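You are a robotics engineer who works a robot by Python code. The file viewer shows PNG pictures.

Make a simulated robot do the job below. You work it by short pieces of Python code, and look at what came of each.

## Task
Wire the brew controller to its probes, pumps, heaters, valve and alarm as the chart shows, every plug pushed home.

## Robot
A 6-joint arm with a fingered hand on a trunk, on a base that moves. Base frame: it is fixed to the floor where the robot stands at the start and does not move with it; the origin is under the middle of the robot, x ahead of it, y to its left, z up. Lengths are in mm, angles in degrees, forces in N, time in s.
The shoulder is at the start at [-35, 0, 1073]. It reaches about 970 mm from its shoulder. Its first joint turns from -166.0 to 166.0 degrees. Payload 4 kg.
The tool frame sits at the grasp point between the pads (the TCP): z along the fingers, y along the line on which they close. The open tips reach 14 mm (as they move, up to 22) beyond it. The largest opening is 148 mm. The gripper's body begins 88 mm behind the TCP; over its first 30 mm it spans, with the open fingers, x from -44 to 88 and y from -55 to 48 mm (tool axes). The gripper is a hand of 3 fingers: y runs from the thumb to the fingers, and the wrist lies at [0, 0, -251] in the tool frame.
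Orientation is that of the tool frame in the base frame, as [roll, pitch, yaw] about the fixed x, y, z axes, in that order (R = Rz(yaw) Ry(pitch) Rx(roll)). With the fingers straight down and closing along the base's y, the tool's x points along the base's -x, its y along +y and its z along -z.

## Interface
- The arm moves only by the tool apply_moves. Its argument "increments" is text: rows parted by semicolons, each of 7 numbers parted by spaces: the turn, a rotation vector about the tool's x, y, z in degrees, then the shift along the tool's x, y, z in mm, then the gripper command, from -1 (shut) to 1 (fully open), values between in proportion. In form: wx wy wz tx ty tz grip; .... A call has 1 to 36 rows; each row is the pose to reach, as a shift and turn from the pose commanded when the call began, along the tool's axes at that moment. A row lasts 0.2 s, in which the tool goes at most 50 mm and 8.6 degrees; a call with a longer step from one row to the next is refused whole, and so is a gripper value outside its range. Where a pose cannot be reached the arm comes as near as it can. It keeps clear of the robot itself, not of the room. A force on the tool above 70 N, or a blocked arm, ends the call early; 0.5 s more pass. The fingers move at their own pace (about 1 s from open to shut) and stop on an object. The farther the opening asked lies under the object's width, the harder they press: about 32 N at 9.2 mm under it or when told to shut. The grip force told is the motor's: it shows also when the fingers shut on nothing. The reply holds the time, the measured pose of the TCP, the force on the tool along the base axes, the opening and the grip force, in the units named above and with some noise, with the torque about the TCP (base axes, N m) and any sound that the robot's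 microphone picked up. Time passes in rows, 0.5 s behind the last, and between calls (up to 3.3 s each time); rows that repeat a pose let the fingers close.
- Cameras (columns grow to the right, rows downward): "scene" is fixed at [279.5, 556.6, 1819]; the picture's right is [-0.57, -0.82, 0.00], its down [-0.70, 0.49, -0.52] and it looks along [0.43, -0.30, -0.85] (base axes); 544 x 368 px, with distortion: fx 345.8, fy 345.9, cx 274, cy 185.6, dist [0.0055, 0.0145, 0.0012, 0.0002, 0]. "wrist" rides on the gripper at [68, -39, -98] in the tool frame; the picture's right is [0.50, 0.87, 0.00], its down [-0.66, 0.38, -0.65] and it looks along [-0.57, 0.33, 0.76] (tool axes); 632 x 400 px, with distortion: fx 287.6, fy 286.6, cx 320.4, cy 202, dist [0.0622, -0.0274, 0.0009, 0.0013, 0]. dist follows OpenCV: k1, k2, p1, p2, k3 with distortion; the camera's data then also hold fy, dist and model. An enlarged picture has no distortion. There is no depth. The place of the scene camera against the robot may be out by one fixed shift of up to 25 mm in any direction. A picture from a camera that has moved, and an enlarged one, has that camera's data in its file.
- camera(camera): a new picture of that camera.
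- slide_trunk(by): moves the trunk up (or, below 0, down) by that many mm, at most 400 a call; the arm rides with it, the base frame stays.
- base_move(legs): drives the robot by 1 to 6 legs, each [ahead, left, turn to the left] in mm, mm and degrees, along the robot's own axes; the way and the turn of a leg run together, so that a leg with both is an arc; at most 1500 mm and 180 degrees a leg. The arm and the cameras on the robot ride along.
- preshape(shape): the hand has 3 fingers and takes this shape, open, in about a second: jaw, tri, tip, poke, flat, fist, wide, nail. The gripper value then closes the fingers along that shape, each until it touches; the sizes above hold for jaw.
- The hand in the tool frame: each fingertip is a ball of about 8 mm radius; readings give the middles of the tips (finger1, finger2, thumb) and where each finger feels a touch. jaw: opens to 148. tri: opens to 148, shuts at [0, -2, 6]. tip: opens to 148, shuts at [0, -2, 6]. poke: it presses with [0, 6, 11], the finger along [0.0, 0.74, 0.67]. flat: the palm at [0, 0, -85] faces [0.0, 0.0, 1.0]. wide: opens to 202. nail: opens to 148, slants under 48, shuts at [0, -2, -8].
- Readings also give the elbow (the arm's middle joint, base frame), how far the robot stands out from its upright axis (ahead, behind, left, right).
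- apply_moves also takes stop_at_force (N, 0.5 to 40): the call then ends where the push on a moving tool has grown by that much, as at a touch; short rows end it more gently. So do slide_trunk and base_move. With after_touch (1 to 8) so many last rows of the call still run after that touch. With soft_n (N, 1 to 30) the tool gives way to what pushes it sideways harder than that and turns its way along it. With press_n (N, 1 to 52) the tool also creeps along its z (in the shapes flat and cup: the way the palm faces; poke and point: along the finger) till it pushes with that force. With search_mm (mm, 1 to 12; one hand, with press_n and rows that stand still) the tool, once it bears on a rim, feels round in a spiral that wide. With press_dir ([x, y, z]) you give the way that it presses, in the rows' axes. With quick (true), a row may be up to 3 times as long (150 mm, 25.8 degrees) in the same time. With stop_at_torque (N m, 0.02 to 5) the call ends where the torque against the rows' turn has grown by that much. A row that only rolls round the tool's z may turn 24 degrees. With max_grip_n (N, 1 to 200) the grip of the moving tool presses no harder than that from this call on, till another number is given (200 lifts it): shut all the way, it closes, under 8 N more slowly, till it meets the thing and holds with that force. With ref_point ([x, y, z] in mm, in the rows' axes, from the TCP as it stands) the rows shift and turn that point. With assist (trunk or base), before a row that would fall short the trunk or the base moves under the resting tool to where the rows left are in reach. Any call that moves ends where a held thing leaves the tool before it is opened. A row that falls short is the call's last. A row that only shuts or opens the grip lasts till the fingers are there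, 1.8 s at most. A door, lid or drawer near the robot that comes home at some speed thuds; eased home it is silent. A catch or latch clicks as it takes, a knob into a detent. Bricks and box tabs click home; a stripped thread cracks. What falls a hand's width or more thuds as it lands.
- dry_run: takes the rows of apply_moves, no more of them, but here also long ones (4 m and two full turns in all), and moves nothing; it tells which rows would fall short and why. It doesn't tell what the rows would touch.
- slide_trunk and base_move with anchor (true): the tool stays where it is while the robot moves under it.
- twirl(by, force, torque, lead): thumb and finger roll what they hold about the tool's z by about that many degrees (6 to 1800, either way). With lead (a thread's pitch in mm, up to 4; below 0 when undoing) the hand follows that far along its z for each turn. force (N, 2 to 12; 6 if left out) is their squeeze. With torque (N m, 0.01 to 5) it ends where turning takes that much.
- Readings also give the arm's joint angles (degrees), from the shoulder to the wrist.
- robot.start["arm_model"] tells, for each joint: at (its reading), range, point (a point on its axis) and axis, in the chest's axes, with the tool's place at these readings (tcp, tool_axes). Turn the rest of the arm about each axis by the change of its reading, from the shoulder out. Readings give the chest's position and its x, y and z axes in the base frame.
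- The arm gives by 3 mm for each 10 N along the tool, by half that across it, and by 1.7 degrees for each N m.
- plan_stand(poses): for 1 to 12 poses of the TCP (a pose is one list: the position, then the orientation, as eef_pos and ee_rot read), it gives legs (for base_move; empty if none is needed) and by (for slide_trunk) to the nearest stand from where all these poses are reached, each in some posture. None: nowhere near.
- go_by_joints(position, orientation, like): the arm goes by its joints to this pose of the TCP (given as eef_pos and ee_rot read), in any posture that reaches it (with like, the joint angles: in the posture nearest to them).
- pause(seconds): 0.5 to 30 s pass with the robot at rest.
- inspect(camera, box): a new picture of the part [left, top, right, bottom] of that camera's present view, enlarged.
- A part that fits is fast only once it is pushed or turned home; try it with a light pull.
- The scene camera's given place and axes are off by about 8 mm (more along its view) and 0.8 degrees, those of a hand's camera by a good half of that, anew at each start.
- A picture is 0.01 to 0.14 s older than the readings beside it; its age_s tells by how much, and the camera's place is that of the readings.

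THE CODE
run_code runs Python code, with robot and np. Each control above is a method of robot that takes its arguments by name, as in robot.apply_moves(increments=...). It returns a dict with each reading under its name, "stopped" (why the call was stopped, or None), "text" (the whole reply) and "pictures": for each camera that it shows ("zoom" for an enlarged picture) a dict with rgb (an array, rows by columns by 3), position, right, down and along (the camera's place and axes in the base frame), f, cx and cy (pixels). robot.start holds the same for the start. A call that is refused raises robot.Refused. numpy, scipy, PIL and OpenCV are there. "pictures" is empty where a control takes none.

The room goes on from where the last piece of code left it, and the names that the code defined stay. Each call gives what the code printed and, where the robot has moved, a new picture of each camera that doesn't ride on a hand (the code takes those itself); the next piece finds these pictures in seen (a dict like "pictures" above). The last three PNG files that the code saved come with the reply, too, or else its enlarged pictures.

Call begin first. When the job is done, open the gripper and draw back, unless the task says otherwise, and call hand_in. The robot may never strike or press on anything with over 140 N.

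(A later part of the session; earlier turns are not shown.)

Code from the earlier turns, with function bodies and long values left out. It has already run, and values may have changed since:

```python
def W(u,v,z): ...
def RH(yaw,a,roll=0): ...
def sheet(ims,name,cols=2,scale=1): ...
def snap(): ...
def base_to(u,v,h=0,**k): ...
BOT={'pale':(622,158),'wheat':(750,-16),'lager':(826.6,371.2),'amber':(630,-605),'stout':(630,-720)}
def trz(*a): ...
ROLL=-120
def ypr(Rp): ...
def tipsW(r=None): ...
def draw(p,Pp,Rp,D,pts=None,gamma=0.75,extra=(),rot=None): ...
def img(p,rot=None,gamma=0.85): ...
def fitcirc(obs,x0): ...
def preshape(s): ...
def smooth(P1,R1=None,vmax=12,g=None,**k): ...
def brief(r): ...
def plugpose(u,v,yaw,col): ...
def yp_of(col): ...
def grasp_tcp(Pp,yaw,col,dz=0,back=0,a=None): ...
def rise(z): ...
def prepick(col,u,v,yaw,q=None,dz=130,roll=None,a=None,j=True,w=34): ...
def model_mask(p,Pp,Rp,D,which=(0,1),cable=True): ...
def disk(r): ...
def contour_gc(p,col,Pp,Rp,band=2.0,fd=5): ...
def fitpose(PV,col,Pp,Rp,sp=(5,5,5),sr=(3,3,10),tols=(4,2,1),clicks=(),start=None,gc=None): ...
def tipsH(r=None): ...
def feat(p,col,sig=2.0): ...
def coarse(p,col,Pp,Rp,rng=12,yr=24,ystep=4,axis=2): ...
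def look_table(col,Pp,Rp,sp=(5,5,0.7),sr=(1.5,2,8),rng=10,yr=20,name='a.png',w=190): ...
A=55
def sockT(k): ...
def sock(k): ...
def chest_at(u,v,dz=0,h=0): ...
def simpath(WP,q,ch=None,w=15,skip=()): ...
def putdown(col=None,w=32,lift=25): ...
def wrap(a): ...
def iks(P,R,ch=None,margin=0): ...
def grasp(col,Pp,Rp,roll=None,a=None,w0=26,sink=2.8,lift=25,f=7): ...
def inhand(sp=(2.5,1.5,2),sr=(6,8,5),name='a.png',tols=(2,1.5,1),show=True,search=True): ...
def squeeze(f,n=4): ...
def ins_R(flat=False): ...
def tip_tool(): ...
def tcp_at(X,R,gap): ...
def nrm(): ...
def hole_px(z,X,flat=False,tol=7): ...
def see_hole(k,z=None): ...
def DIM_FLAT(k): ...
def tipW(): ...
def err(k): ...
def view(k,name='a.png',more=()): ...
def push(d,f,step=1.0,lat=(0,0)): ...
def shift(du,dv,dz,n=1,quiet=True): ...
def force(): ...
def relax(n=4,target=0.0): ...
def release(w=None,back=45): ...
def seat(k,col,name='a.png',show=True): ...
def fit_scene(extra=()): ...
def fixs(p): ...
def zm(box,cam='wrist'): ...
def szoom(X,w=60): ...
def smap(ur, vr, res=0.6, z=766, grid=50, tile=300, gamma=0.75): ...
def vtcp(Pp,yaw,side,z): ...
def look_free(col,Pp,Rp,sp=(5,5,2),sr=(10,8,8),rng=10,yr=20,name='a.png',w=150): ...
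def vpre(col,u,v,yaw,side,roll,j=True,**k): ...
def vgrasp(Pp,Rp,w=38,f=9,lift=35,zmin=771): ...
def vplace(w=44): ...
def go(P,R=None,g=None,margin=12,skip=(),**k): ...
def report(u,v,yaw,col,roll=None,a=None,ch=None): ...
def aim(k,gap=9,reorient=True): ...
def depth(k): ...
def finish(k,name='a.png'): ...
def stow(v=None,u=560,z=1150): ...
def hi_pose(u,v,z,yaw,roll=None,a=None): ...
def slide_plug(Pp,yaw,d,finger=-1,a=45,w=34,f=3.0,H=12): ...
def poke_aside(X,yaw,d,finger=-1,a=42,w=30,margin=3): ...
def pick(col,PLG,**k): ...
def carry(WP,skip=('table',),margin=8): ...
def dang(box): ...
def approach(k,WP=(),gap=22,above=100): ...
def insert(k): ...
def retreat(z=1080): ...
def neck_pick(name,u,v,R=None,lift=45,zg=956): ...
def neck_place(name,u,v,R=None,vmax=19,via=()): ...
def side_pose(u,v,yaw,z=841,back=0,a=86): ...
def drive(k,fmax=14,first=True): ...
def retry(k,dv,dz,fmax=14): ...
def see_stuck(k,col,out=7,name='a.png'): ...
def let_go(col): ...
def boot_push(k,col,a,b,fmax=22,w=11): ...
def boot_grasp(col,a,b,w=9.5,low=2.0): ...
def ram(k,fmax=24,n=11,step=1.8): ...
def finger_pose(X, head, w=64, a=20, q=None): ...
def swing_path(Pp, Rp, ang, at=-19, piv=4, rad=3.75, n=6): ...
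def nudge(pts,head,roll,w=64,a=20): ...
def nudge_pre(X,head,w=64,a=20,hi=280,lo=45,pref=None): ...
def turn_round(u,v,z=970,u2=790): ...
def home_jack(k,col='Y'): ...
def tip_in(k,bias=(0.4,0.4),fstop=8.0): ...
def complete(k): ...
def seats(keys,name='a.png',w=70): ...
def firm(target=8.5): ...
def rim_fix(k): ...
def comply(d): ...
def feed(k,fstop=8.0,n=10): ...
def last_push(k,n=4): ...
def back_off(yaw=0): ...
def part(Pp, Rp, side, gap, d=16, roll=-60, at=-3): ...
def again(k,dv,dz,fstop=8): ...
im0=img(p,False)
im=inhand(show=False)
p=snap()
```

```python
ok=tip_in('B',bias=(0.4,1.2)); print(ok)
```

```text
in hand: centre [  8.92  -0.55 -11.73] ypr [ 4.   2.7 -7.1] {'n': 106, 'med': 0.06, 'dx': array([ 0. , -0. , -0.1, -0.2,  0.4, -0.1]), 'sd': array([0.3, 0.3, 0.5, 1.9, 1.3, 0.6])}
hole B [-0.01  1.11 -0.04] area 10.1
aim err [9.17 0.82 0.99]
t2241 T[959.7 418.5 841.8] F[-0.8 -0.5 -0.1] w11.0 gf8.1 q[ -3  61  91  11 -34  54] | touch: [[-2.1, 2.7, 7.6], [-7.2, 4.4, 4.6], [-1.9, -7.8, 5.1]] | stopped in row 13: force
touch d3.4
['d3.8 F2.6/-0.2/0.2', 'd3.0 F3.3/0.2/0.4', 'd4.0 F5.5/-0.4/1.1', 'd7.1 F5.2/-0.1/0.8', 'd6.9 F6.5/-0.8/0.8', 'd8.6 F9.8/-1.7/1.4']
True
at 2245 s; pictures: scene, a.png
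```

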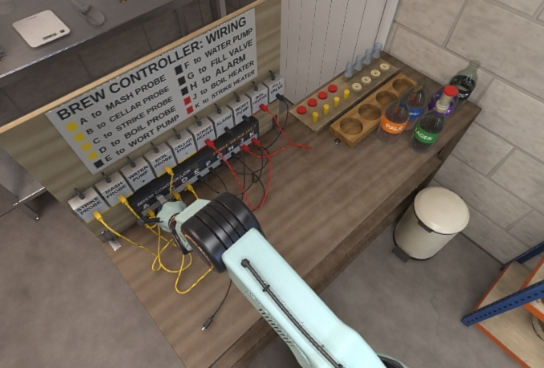

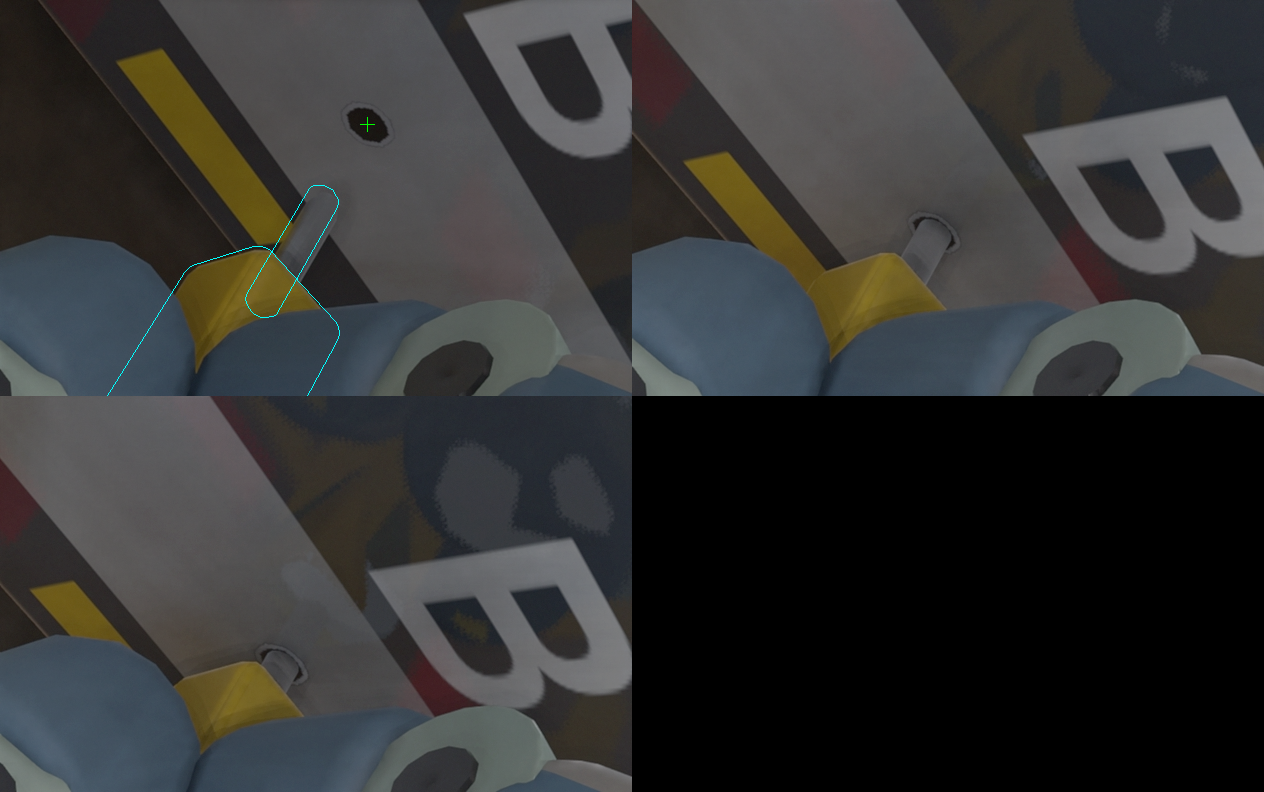

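```python
print(complete('B'))
```

```text
['d8.7 F11.1/-1.1/1.1', 'd10.6 F12.1/-0.7/1.7', 'd10.7 F12.0/-0.5/0.7', 'd19.0 F1.0/-0.5/2.1', 'd18.7 F4.3/1.8/2.7']
[-0.7 -0.6  0.5]
stuck [-23.25   0.52  -1.65] [ -0.5  -1.4 -21.8] {'n': 216, 'med': 0.07, 'dx': array([ -1.5,   0.6,  -1.6, -21.8,  -1.2,  -1.1]), 'sd': array([0.7, 0.5, 1. , 0.9, 2.6, 0.9])} tip [ 4.24  0.27 -0.97]
t2263 T[944.8 418.8 832.3] F[-2.5 -1.3  1. ] w14.4 gf5.1 q[ -2  60  93   2 -33  59] | touch: [[2.9, 6.7, 8.1], [-2.8, 2.6, 6.3], -] | stopped in row 4: the held thing left the tool; the commanded pose is now the measured one [-2.5 -1.3  1. ]
[[6.0, -0.6, 5.0], [0.3, -7.6, -5.4], [0.5, 8.5, -6.8]]
rear off axis [45.5 -0.7  1.1]
x0.1 F6.5/-0.6/0.8 g2 ; x1.5 F7.7/-0.0/2.8 g1 ; x4.4 F8.2/-0.4/2.9 g1 ; x5.7 F9.1/-0.4/2.5 g0 ; x6.7 F9.8/-0.8/2.6 g0 ; x7.3 F10.2/-0.5/1.9 g1 ; x7.7 F10.5/0.1/1.3 g1 ; x11.5 F8.6/-0.3/1.7 g0 SNAP ; x13.0 F12.0/-0.5/2.0 g1 ; x13.3 F13.7/0.2/1.7 g0
[[1.8, 0.1, 2.1], [1.0, -11.4, -7.9], [2.0, 9.2, -7.3]]
t2281 T[919.6 416.2 869.4] F[-0.2  0.1 -0.4] w31.0 gf0.0 q[ -2  54 101   1 -35  59]
seat gap 2.0 [  0.3   0.6 -10. ] {'n': 275, 'med': 0.1, 'dx': array([ -2. ,  -0.4,   0.1, -10. ,   0.6,   0.1]), 'sd': array([0.4, 0.3, 0.5, 0.9, 0.9, 0.4])}
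True
at 2281 s; pictures: scene, b.png, c.png
```

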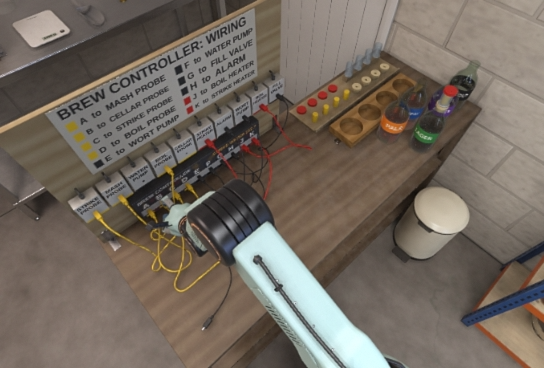

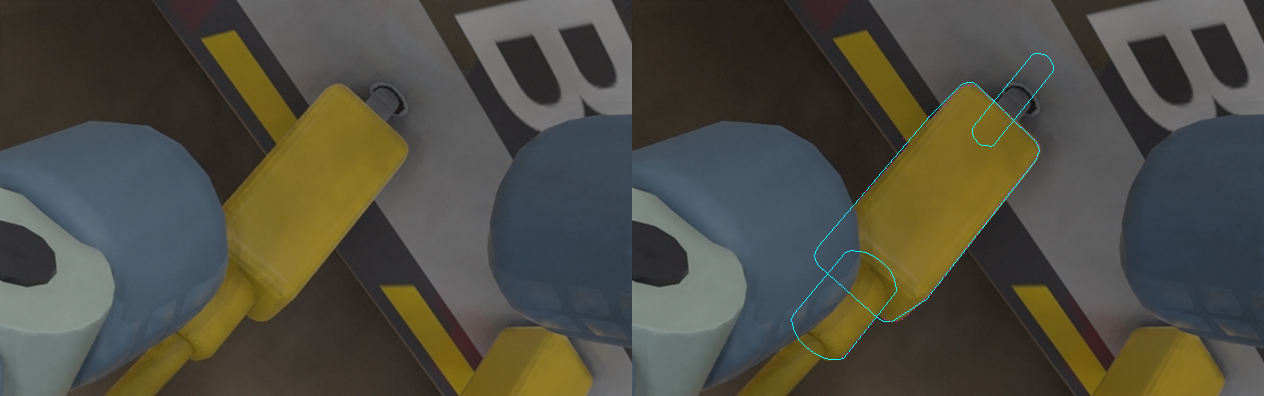

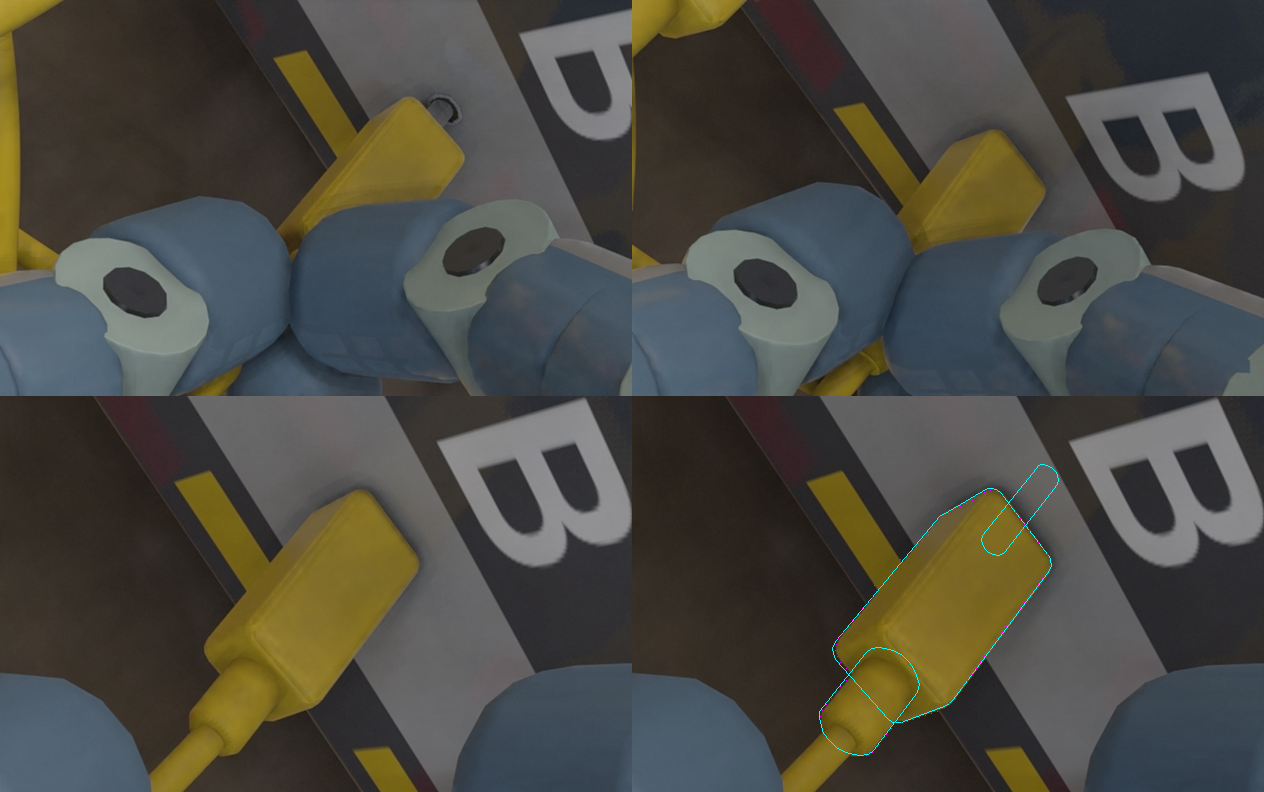

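```python
back_off(); stow(); smap((520,1010),(-280,660),0.62).save('a.png')
```

```text
goj [50. 18. 91.  4. 68.  9.] (189.7, 'panel') t2286 T[ 560.    24.9 1149.2] F[ 0.9 -0.4 -1.1] w31.2 gf0.0 q[50 18 90  4 68  9]
at 2286 s; pictures: scene, a.png
```

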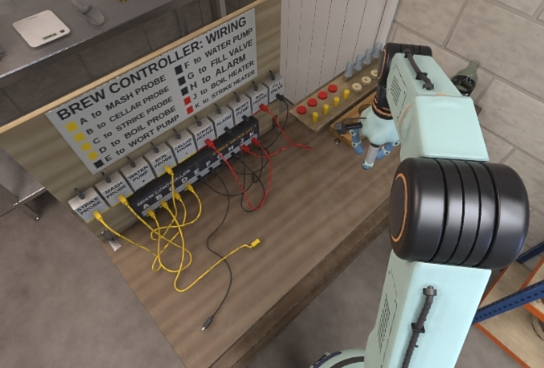

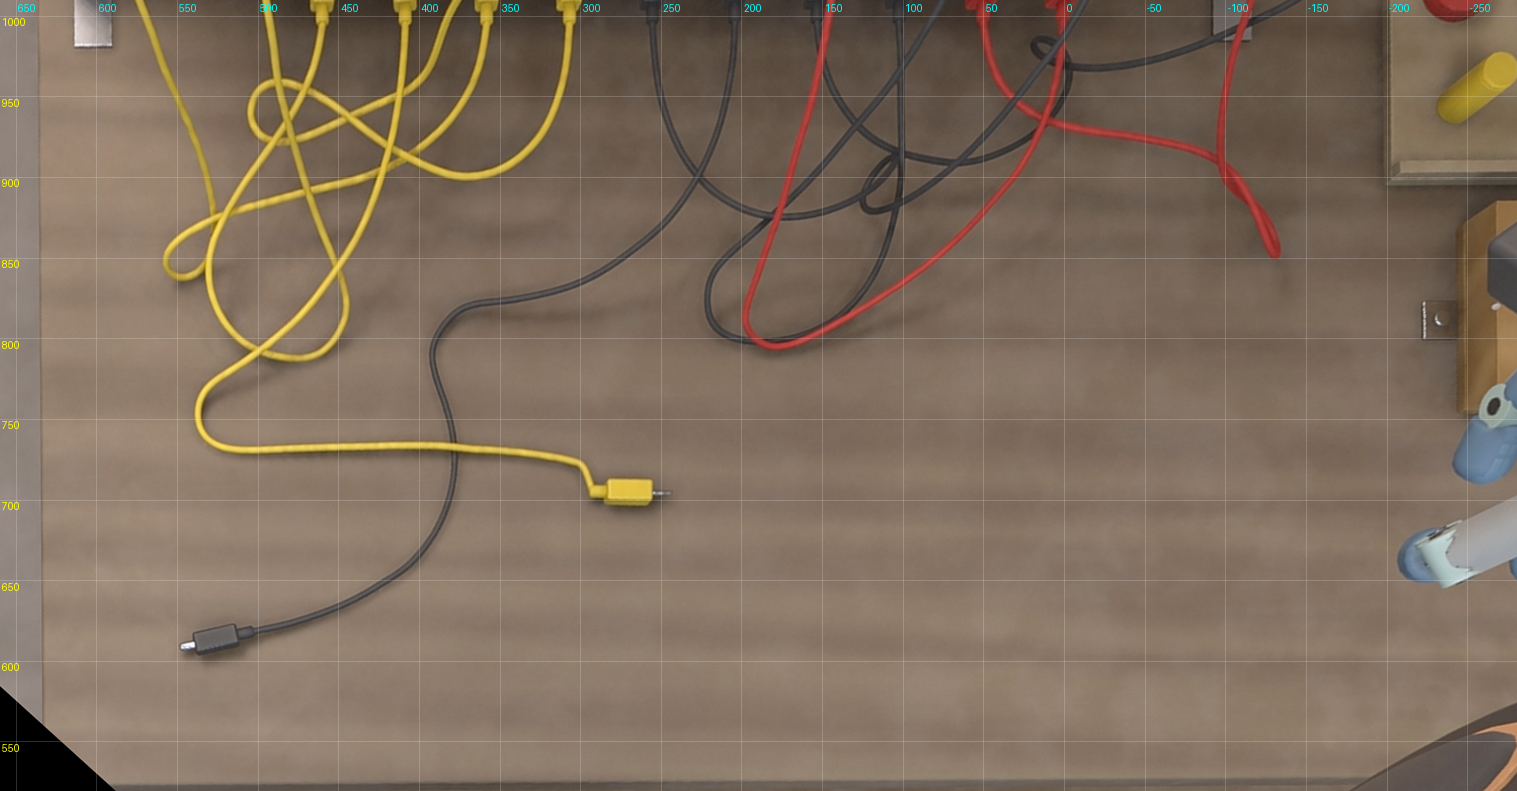

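```python
base_to(230,340); report(703,271,-91,'Y'); print(BOT)
```

```text
base [234.7 339.8   0.1] None t2288 T[ 562.9  -37.1 1150.2] F[-0.1  0.  -0.6] w31.2 gf0.1 q[50 18 90  4 68  9]
150 [-18.  47. 101. 122. -68.  33.] {}
150 [ -18.   47.  101.  -58.   68. -147.] {}
0 [-16.  67.  91. 116. -63.  42.] {}
0 [ -16.   67.   91.  -64.   63. -138.] {}
{'pale': (700, -398), 'wheat': (700, -503), 'amber': (630, -605), 'stout': (630, -720), 'lager': (595, -448)}
at 2288 s; pictures: scene
```

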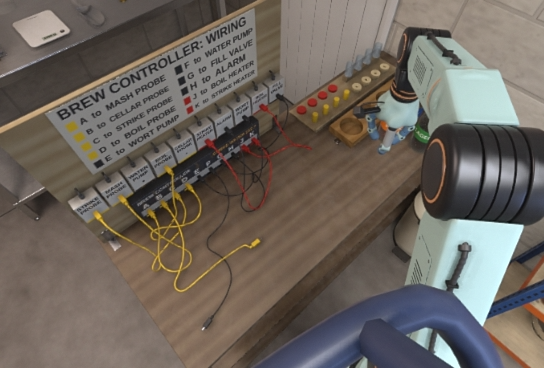

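```python
hi_pose(700,290,1020,-80)
PLG=prepick('Y',703,271,-91,j=False,dz=90)
```

```text
goj [-19.  32. 112. 116. -67.  26.] (89.7, 'panel') t2293 T[ 699.8  289.9 1020.3] F[-0.4 -0.1  0. ] w31.2 gf0.1 q[-19  32 112 116 -66  26]
t2295 T[703.5 287.4 799.4] F[ 0.1 -1.1 -0.2] w34.6 gf0.0 q[-17  64  92 118 -64  41]
plug [703.32 270.72 766.12] [-90.2  -1.1  -0.6] {'n': 163, 'med': 0.05, 'dx': array([-0.4,  0.2,  0.3, -0.6, -1.1,  0.7]), 'sd': array([0.4, 0.3, 0.5, 1.1, 1.2, 0.7])} 0.58
at 2296 s; pictures: scene, a.png
```

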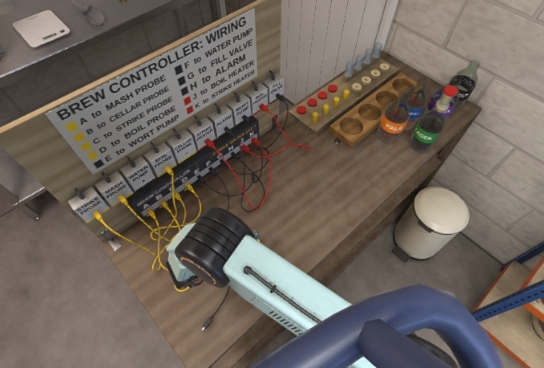

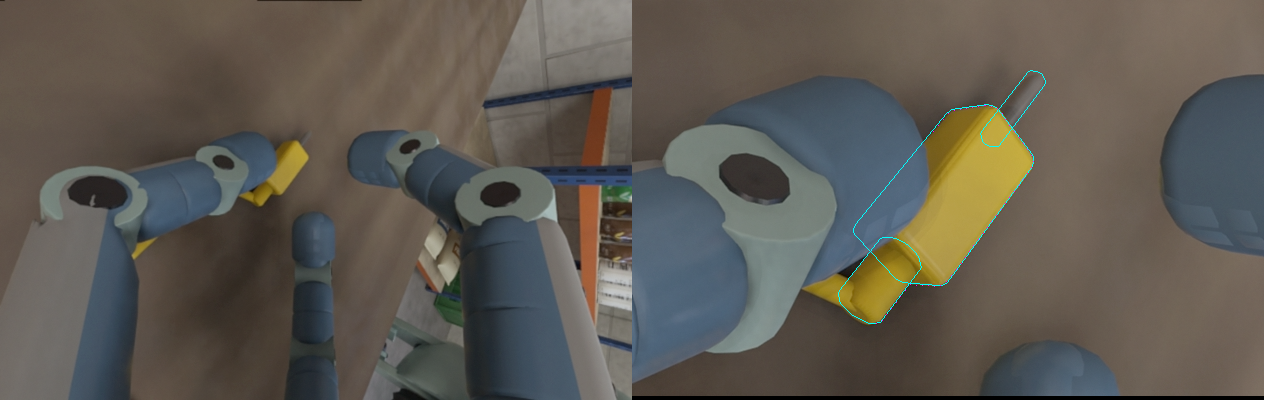

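```python
pick('Y',PLG)
```

```text
t2299 T[703.9 276.1 780.2] F[-0.2  0.   1.1] w26.9 gf0.0 q[-16  67  92 115 -62  42] | touch: [-, -, [-4.6, -22.9, 15.6]] | stopped in row 7: force
touch 1.0 above expected
t2300 T[703.5 276.8 779.3] F[0.2 0.1 0.6] w21.6 gf5.6 q[-16  67  92 115 -62  42] | touch: [-, [-8.9, 1.4, 3.9], [-2.9, -8.8, 3.8]]
t2302 T[703.  276.7 802.9] F[ 0.2 -0.4  0.1] w16.3 gf7.2 q[-16  64  94 116 -62  41] | touch: [-, [-8.8, 2.4, 4.1], [-2.7, -9.6, 4.6]]
[[  3.71  -0.5    6.35]
 [ -0.17 -12.34  -6.69]
 [ -0.42  12.68  -8.79]]
in hand: centre [  6.32  -0.16 -11.29] ypr [ 0.1  0.  -3.3] {'n': 92, 'med': 0.04, 'dx': array([ 0.4, -0. , -1.2, -2.7,  1.2,  0.3]), 'sd': array([0.5, 0.5, 0.8, 2.3, 2.5, 1.3])}
10 10.1 | t2303 T[703.  276.7 802.8] F[-0.2  0.2 -0.5] w15.0 gf10.1 q[-16  64  94 116 -62  41] | touch: [-, [-8.3, 3.3, 3.6], [-2.8, -9.6, 4.7]]
in hand: centre [  6.64  -0.53 -11.32] ypr [ 0.1 -0.  -4. ] {'n': 95, 'med': 0.05, 'dx': array([ 0.3, -0.4, -0.1, -0.8, -0. , -0. ]), 'sd': array([0.5, 0.5, 0.8, 2.4, 2.4, 1.2])}
at 2304 s; pictures: scene, a.png
```

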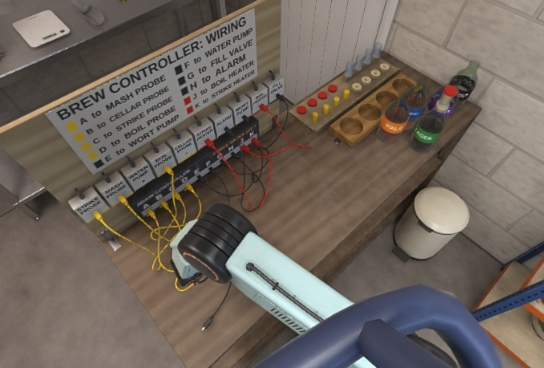

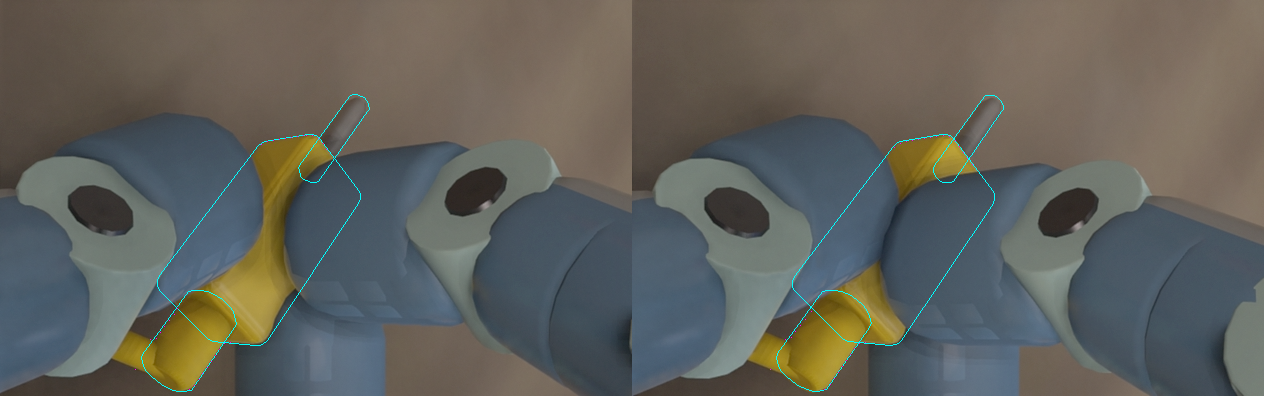

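```python
carry([(W(710,280,900),RH(-85,A,ROLL)),(W(740,290,1010),RH(-55,A,ROLL)),(W(800,290,1040),RH(-15,A,ROLL)),(W(840,285,1020),RH(0,A,ROLL))])
inhand(show=False); approach('CELLAR',above=15)
```

```text
{'q': [[-17, 49, 104, 114, -63, 36], [-17, 29, 122, 90, -52, 29], [-1, 21, 129, 26, -31, 47], [8, 27, 122, -13, -29, 68]], 'worst': (132.0, 'panel'), 'm5': 29, 'dq': 13, 'err': 0.0}
t2310 T[ 842.3  284.1 1020.1] F[0.5 0.4 1.1] w14.3 gf9.7 q[  8  27 122 -14 -29  68] | touch: [-, [-9.4, 1.8, 5.5], [-3.4, -9.8, 4.9]]
in hand: centre [  7.14  -0.3  -12.13] ypr [ 1.8 -0.6 -1. ] {'n': 93, 'med': 0.06, 'dx': array([ 0.5,  0.3, -0.8,  3.1, -0.7,  1.7]), 'sd': array([0.6, 0.5, 0.9, 2.4, 2.4, 1.3])}
{'q': [[6, 38, 104, -9, -22, 67], [5, 41, 102, -9, -22, 66]], 'worst': (34.6, 'panel'), 'm5': 22, 'dq': 6, 'err': 0.0}
t2313 T[936.9 284.9 978.6] F[-0.2 -0.2 -1. ] w14.0 gf10.4 q[  6  41 102 -10 -22  67] | touch: [-, [-8.0, 2.3, 5.5], [-2.9, -9.5, 4.8]]
in hand: centre [  6.41   0.27 -11.34] ypr [ 3.2 -2.3 -3.1] {'n': 97, 'med': 0.07, 'dx': array([-0.7,  0.6,  0.8, -2.1, -1.7,  1.3]), 'sd': array([0.5, 0.5, 0.8, 2.6, 2.7, 1.4])}
hole CELLAR [ 0.   -0.49 -1.12] area 10.9
at 2313 s; pictures: scene, b.png
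```

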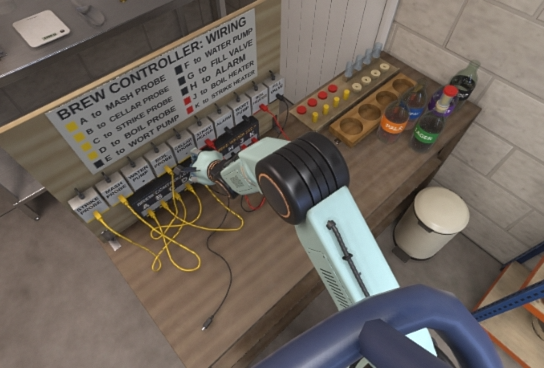

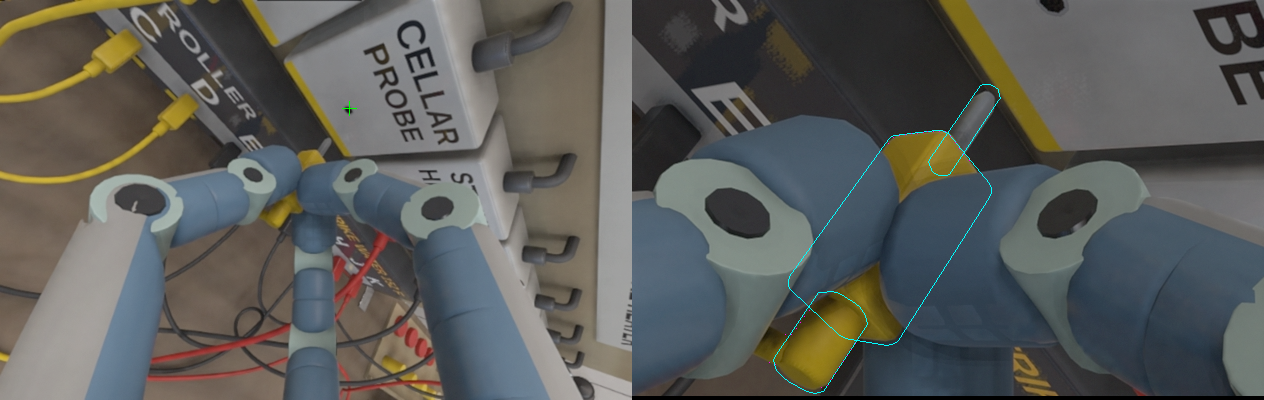

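```python
ok=tip_in('CELLAR',bias=(0.4,1.2)); print(ok)
```

```text
in hand: centre [  6.45   0.33 -11.34] ypr [ 3.2 -2.2 -3.5] {'n': 98, 'med': 0.07, 'dx': array([ 0. ,  0.1,  0. , -0.4,  0.1,  0. ]), 'sd': array([0.3, 0.3, 0.5, 1.9, 1.5, 0.8])}
hole CELLAR [ 0.   -0.21 -0.5 ] area 9.3
aim err [8.97 0.28 0.63]
t2318 T[958.3 286.2 977.5] F[ 0.2  0.5 -0.1] w14.5 gf10.2 q[  5  43  96  -5 -16  64] | touch: [-, [-9.0, 2.1, 5.2], [-2.0, -8.9, 5.3]] | stopped in row 8: force
touch d-2.0
['d0.1 F0.9/0.7/0.0', 'd2.0 F1.1/0.7/0.3', 'd1.8 F2.1/1.1/0.2', 'd3.7 F3.1/1.0/0.6', 'd5.4 F3.7/1.1/0.5', 'd5.7 F5.0/0.9/0.1', 'd6.0 F6.4/0.4/0.3', 'd8.3 F8.0/0.9/0.8', 'd7.4 F8.7/0.6/1.1']
True
at 2324 s; pictures: scene, a.png
```

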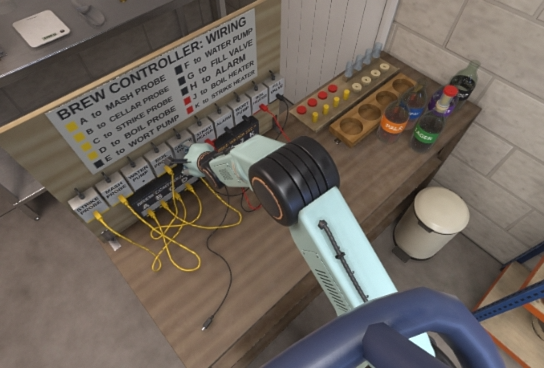

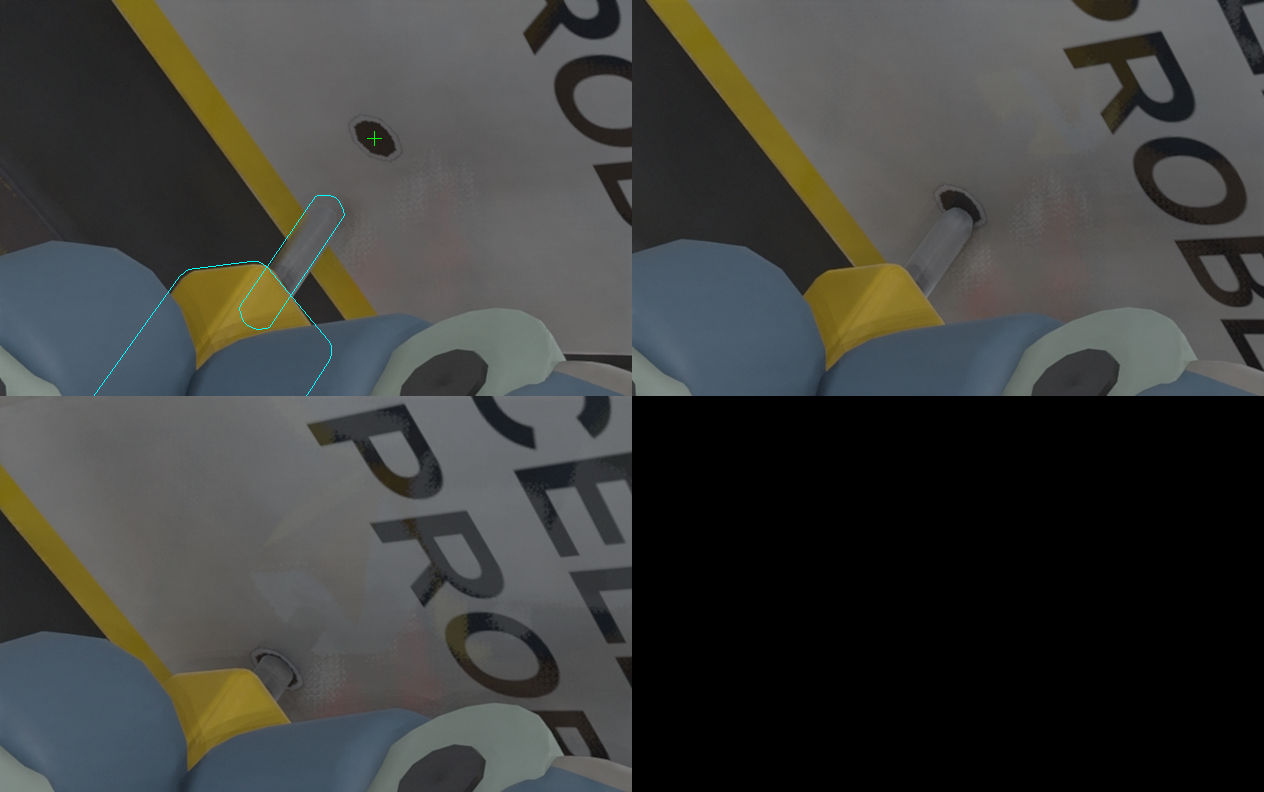

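```python
print(complete('CELLAR'))
```

```text
['d9.1 F10.1/0.6/1.0', 'd10.5 F10.2/0.4/0.8', 'd11.2 F11.2/0.3/0.3', 'd14.7 F8.5/0.2/1.1 SNAP', 'd15.7 F9.7/-0.2/0.2', 'd17.0 F10.7/0.6/-1.0']
pull [ 2.4 -0.4 -0.3] depth 12.9
t2337 T[ 942.4  287.9 1005.9] F[-0.3  0.2  0.4] w29.3 gf0.2 q[  5  38 100  -5 -15  64]
seat gap 0.7 [ 0.6 -0.7 -4.2] {'n': 253, 'med': 0.08, 'dx': array([-0.7, -0.2,  0.1, -4.2, -0.7,  0.3]), 'sd': array([0.3, 0.3, 0.5, 1. , 1.1, 0.6])}
True
at 2338 s; pictures: scene, c.png
```

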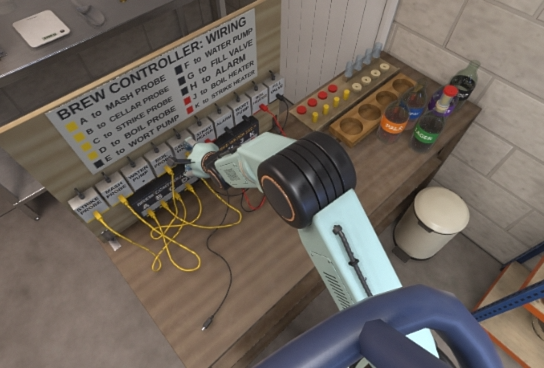

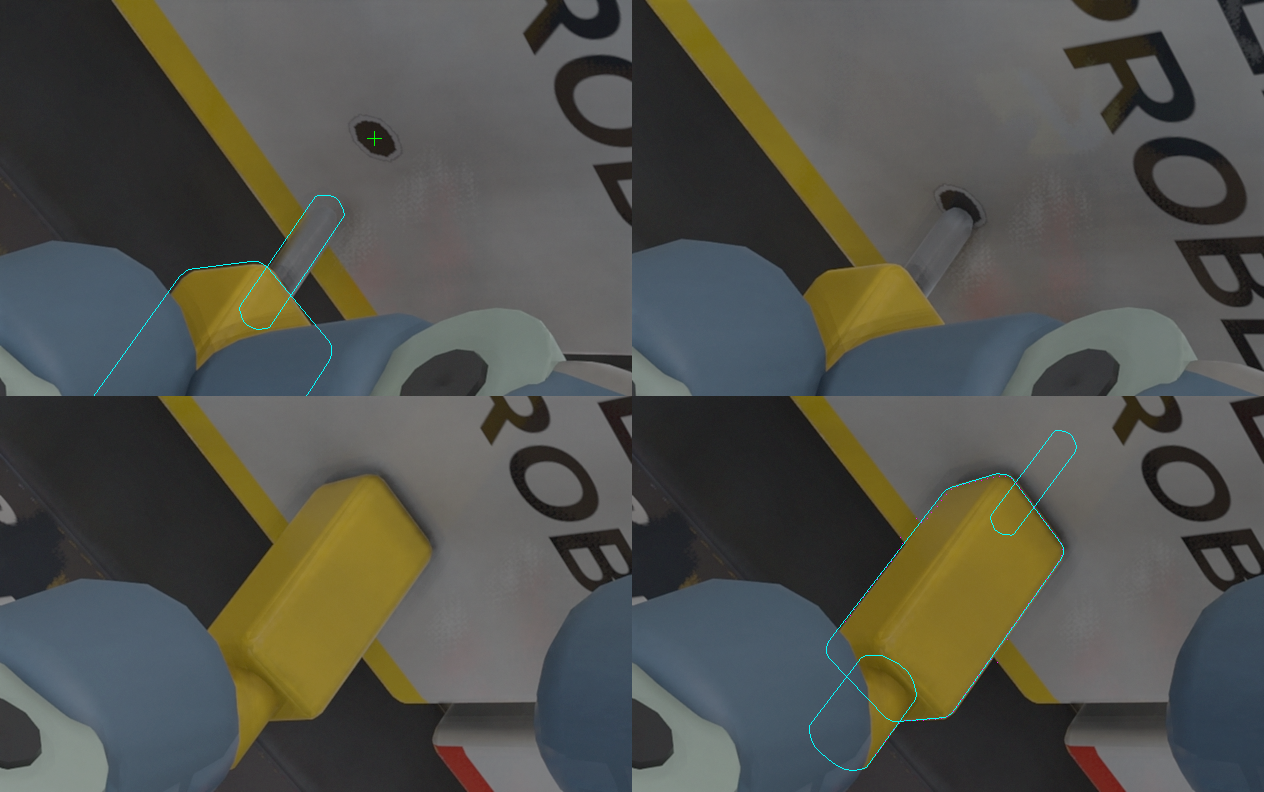

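```python
back_off(); stow(); smap((520,1010),(-280,660),0.62).save('a.png'); report(611,525,109,'K'); print('--'); report(611,525,109,'K',ch=chest_at(230,400))
```

```text
goj [50. 18. 91.  4. 68.  8.] (195.4, 'panel') t2343 T[ 559.7  -41.1 1150.3] F[-0.   0.5  0.3] w28.9 gf0.1 q[50 18 90  4 68  8]
150 [  4.  43. 111.  57.  65. -99.] {}
150 [   4.   43.  111. -123.  -65.   81.] {}
0 [   2.   65.  101.   64.   59. -110.] {}
0 [   2.   65.  101. -116.  -59.   70.] {}
--
150 [  11.   44.  108.   51.   69. -100.] {}
150 [  11.   44.  108. -129.  -69.   80.] {}
0 [   9.   65.   99.   57.   61. -109.] {}
0 [   9.   65.   99. -123.  -61.   71.] {}
at 2343 s; pictures: scene, a.png
```

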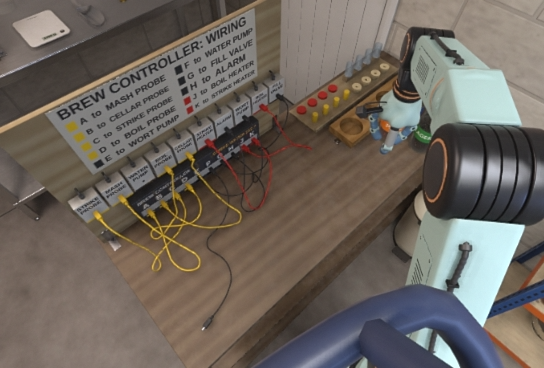

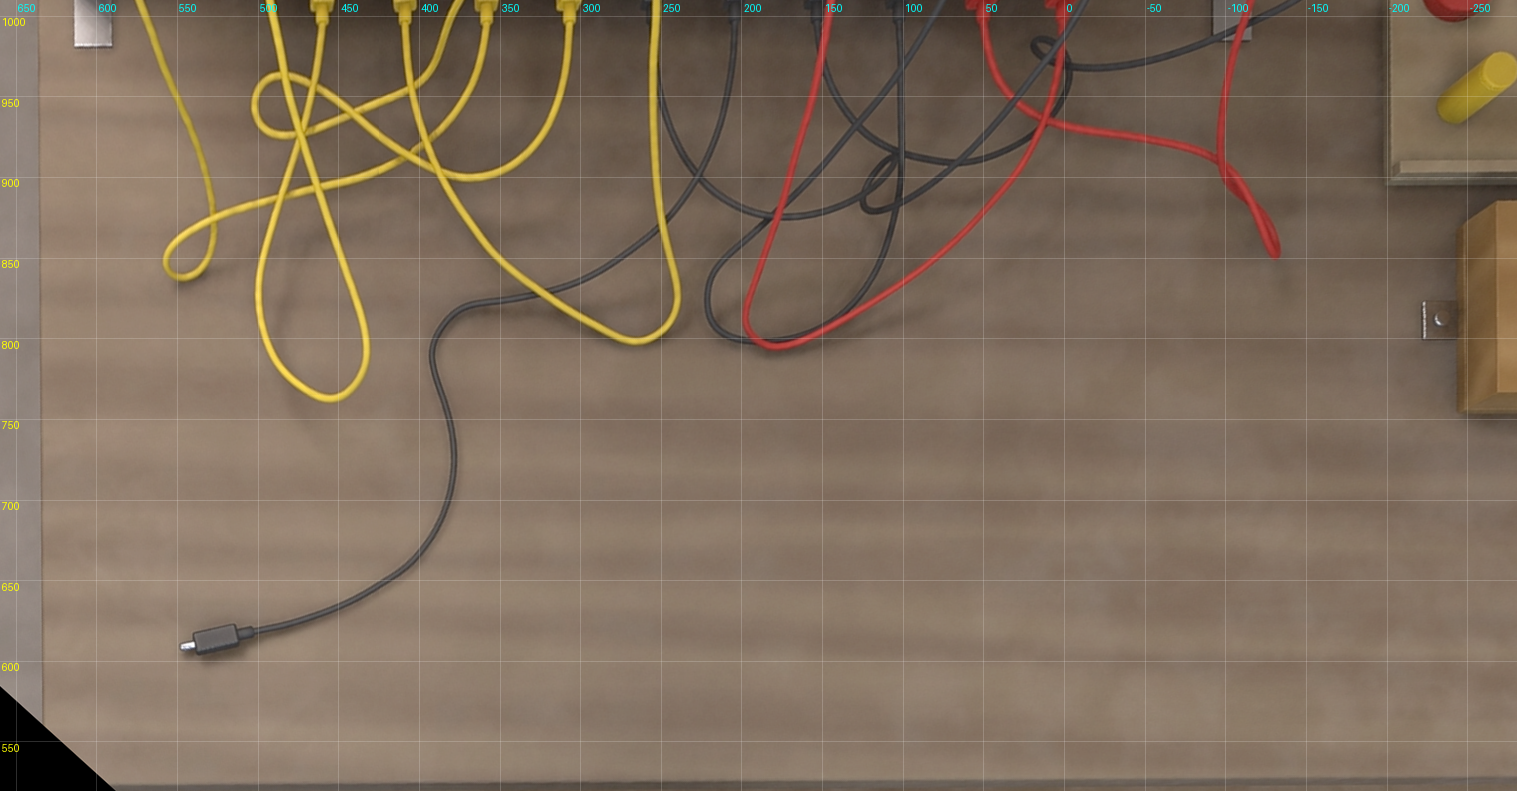

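```python
base_to(228,400); hi_pose(625,480,1000,100)
PLG=prepick('K',611,525,102,j=False,dz=90)
```

```text
base [224.1 400.    0. ] None t2344 T[ 552.5   19.3 1150.7] F[-0.3 -0.5  0.1] w28.9 gf0.0 q[50 18 90  4 68  8]
goj [  15.   34.  113. -127.  -71.   87.] (129.8, 'panel') t2348 T[ 624.4  480.4 1000.2] F[ 0.1 -1.   0.1] w28.9 gf0.0 q[  15   34  113 -127  -71   87]
t2351 T[614.5 509.2 799.9] F[ 0.5 -0.2 -0.2] w32.7 gf0.0 q[  11   61  104 -118  -60   69]
plug [610.92 526.4  766.35] [102.7  -0.1   0.7] {'n': 160, 'med': 0.05, 'dx': array([-0.7,  0.5,  0.7,  0.7, -0.1,  0.7]), 'sd': array([0.3, 0.3, 0.5, 1.1, 1.1, 0.6])} 0.47
at 2352 s; pictures: scene, a.png
```

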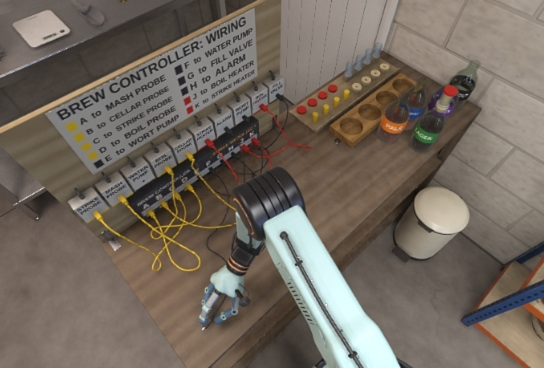

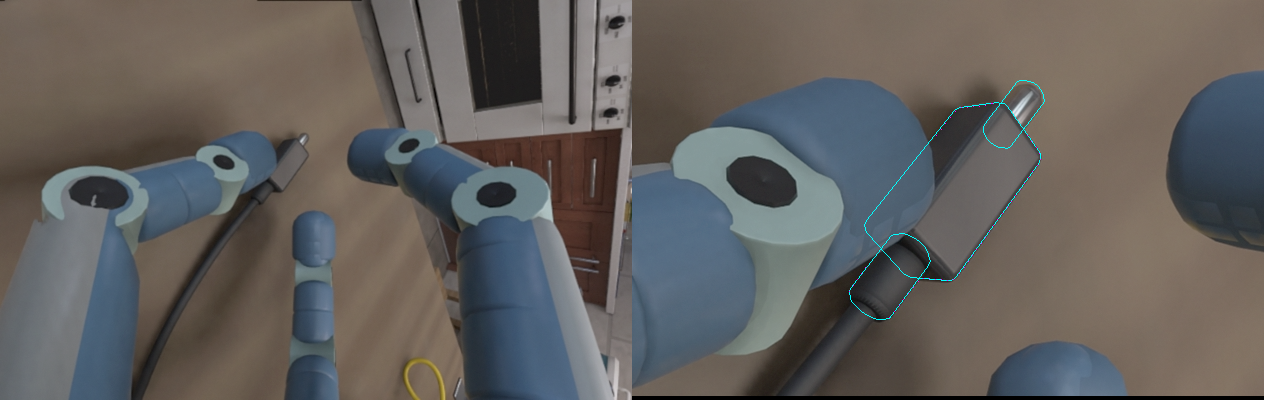

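```python
pick('K',PLG)
```

```text
t2354 T[612.9 521.3 780.6] F[ 0.6 -0.5  0.1] w27.6 gf0.0 q[  10   64  103 -116  -59   68] | stopped in row 6: force
touch 1.5 above expected
t2356 T[612.8 520.2 779. ] F[-0.  -0.2  0.2] w19.5 gf6.4 q[  10   64  103 -116  -59   68] | touch: [-, [-9.3, 2.1, 3.2], [-3.2, -9.3, 2.8]]
t2358 T[612.4 523.  802.4] F[-0.5 -0.1  0.2] w16.2 gf6.9 q[  10   61  106 -117  -60   69] | touch: [-, [-8.3, 2.6, 4.3], [-2.9, -8.3, 5.4]]
[[  4.22  -0.32   5.16]
 [  0.29 -12.62  -6.39]
 [ -0.05  11.27  -8.61]]
in hand: centre [  6.51   0.88 -10.87] ypr [ 0.5  0.8 -2.4] {'n': 90, 'med': 0.04, 'dx': array([ 0.7,  0.7, -0.8, -3.1,  0.8,  0.4]), 'sd': array([0.5, 0.5, 0.9, 2.7, 2.5, 1.5])}
10 10.1 | t2359 T[612.6 523.  802.2] F[ 0.1 -0.1 -0.4] w13.7 gf10.1 q[  10   61  106 -117  -60   69] | touch: [-, [-7.7, 3.3, 4.9], [-3.3, -8.7, 5.3]]
in hand: centre [  6.88   0.6  -10.96] ypr [-0.3  1.4 -2.1] {'n': 91, 'med': 0.04, 'dx': array([ 0.4, -0.3, -0.1,  0.3,  0.7, -0.8]), 'sd': array([0.5, 0.5, 1. , 2.8, 2.2, 1.4])}
at 2360 s; pictures: scene, a.png
```

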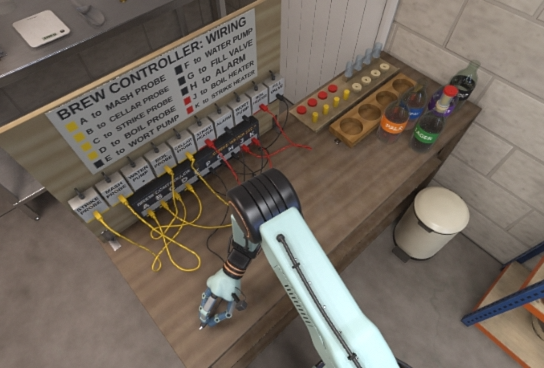

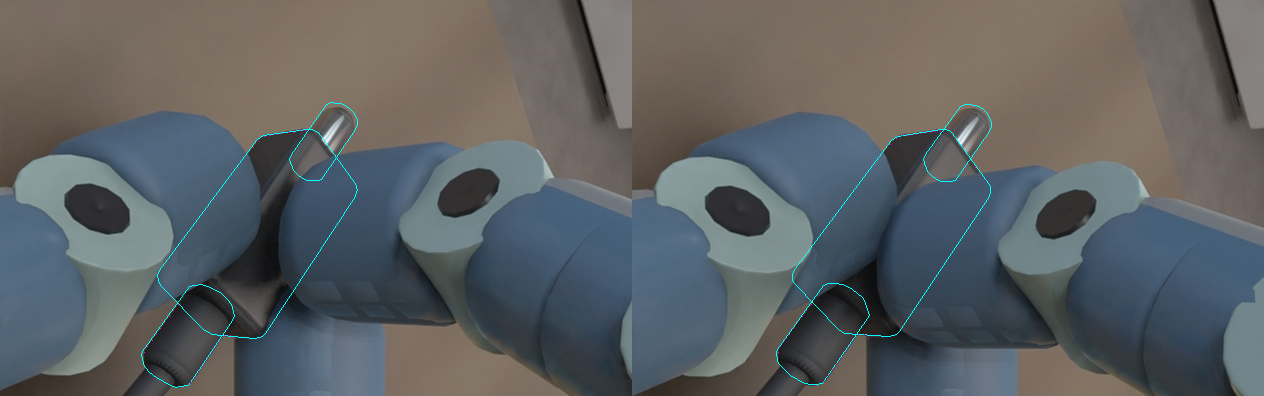

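```python
carry([(W(635,500,900),RH(98,A,ROLL)),(W(710,440,1000),RH(60,A,ROLL)),(W(800,410,1030),RH(18,A,ROLL)),(W(840,425,1020),RH(0,A,ROLL))])
inhand(show=False); approach('WATER',above=15)
```

```text
{'q': [[13, 47, 110, -120, -64, 78], [19, 30, 122, -95, -55, 88], [8, 24, 126, -40, -34, 80], [-4, 28, 121, 7, -29, 56]], 'worst': (132.0, 'panel'), 'm5': 29, 'dq': 12, 'err': 0.0}
t2367 T[ 840.3  427.7 1019.4] F[-0.3 -0.5 -1. ] w13.3 gf10.3 q[ -4  28 121   8 -29  56] | touch: [-, [-9.0, 2.2, 5.4], [-3.0, -9.5, 5.7]]
in hand: centre [  7.43   0.7  -10.79] ypr [ 0.1 -3.7 -0. ] {'n': 86, 'med': 0.05, 'dx': array([ 0.5,  0.1,  0.2,  2.1, -5.1,  0.3]), 'sd': array([0.6, 0.5, 1. , 3.5, 2.8, 1.7])}
{'q': [[-4, 39, 100, 11, -15, 51], [-3, 42, 97, 11, -15, 51]], 'worst': (30.2, 'panel'), 'm5': 15, 'dq': 6, 'err': 0.0}
t2369 T[941.6 431.3 977.7] F[ 0.3 -1.2 -0.1] w14.5 gf9.9 q[ -3  42  97  10 -15  52] | touch: [-, [-8.9, 2.1, 4.1], [-2.6, -9.3, 4.5]]
in hand: centre [  7.13   0.9  -10.55] ypr [ 0.9 -4.1 -1.2] {'n': 86, 'med': 0.06, 'dx': array([-0.3,  0.2,  0.3, -1.1, -0.4,  0.7]), 'sd': array([0.5, 0.5, 1. , 3.2, 2.9, 1.8])}
hole WATER [-0.    0.63 -2.04] area 21.7
at 2370 s; pictures: scene, b.png
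```

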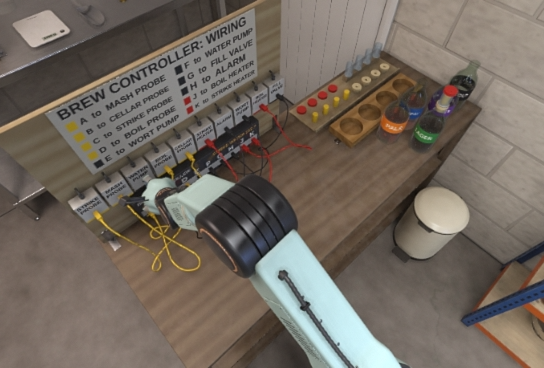

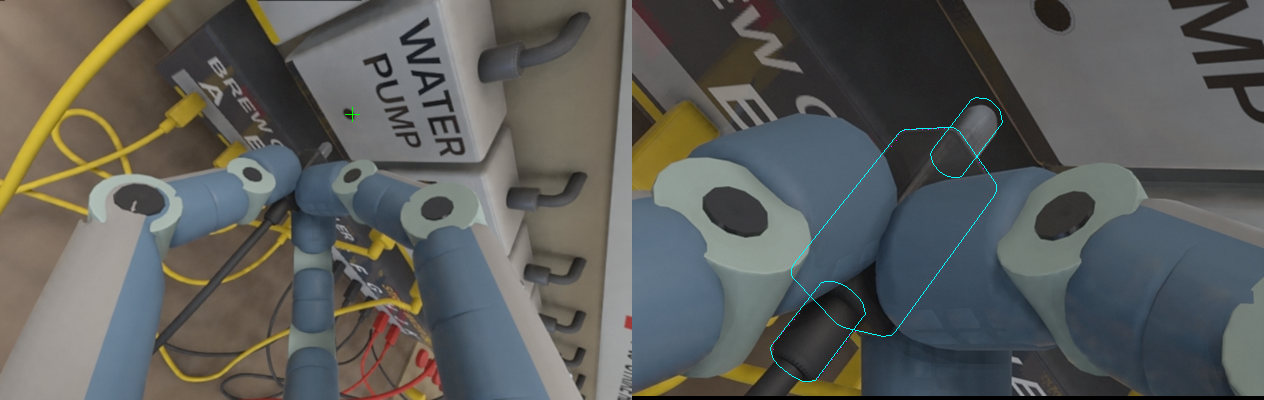

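```python
ok=tip_in('WATER',bias=(0.3,0.8)); print(ok)
```

```text
in hand: centre [  7.33   0.78 -10.61] ypr [ 0.6 -4.1 -1. ] {'n': 87, 'med': 0.05, 'dx': array([ 0.2, -0.1, -0.1,  0.2,  0. , -0.3]), 'sd': array([0.3, 0.3, 0.5, 2.2, 1.4, 0.8])}
hole WATER [-0.    0.11 -2.56] area 19.0
aim err [ 8.66 -0.2  -0.62]
t2374 T[961.9 432.7 975.6] F[-1.2 -0.2  0.3] w15.2 gf10.1 q[ -4  44  92  15 -13  47] | touch: [-, [-8.9, 1.7, 4.3], [-3.2, -8.6, 4.6]] | stopped in row 8: force
touch d-1.4
['d-0.4 F1.1/0.1/0.7', 'd1.3 F3.2/0.5/0.8', 'd2.3 F4.7/0.5/0.8', 'd2.7 F5.9/0.3/1.0', 'd2.9 F6.8/0.3/0.8', 'd3.2 F7.0/0.6/1.1', 'd5.8 F9.8/1.4/2.1']
True
at 2379 s; pictures: scene, a.png
```

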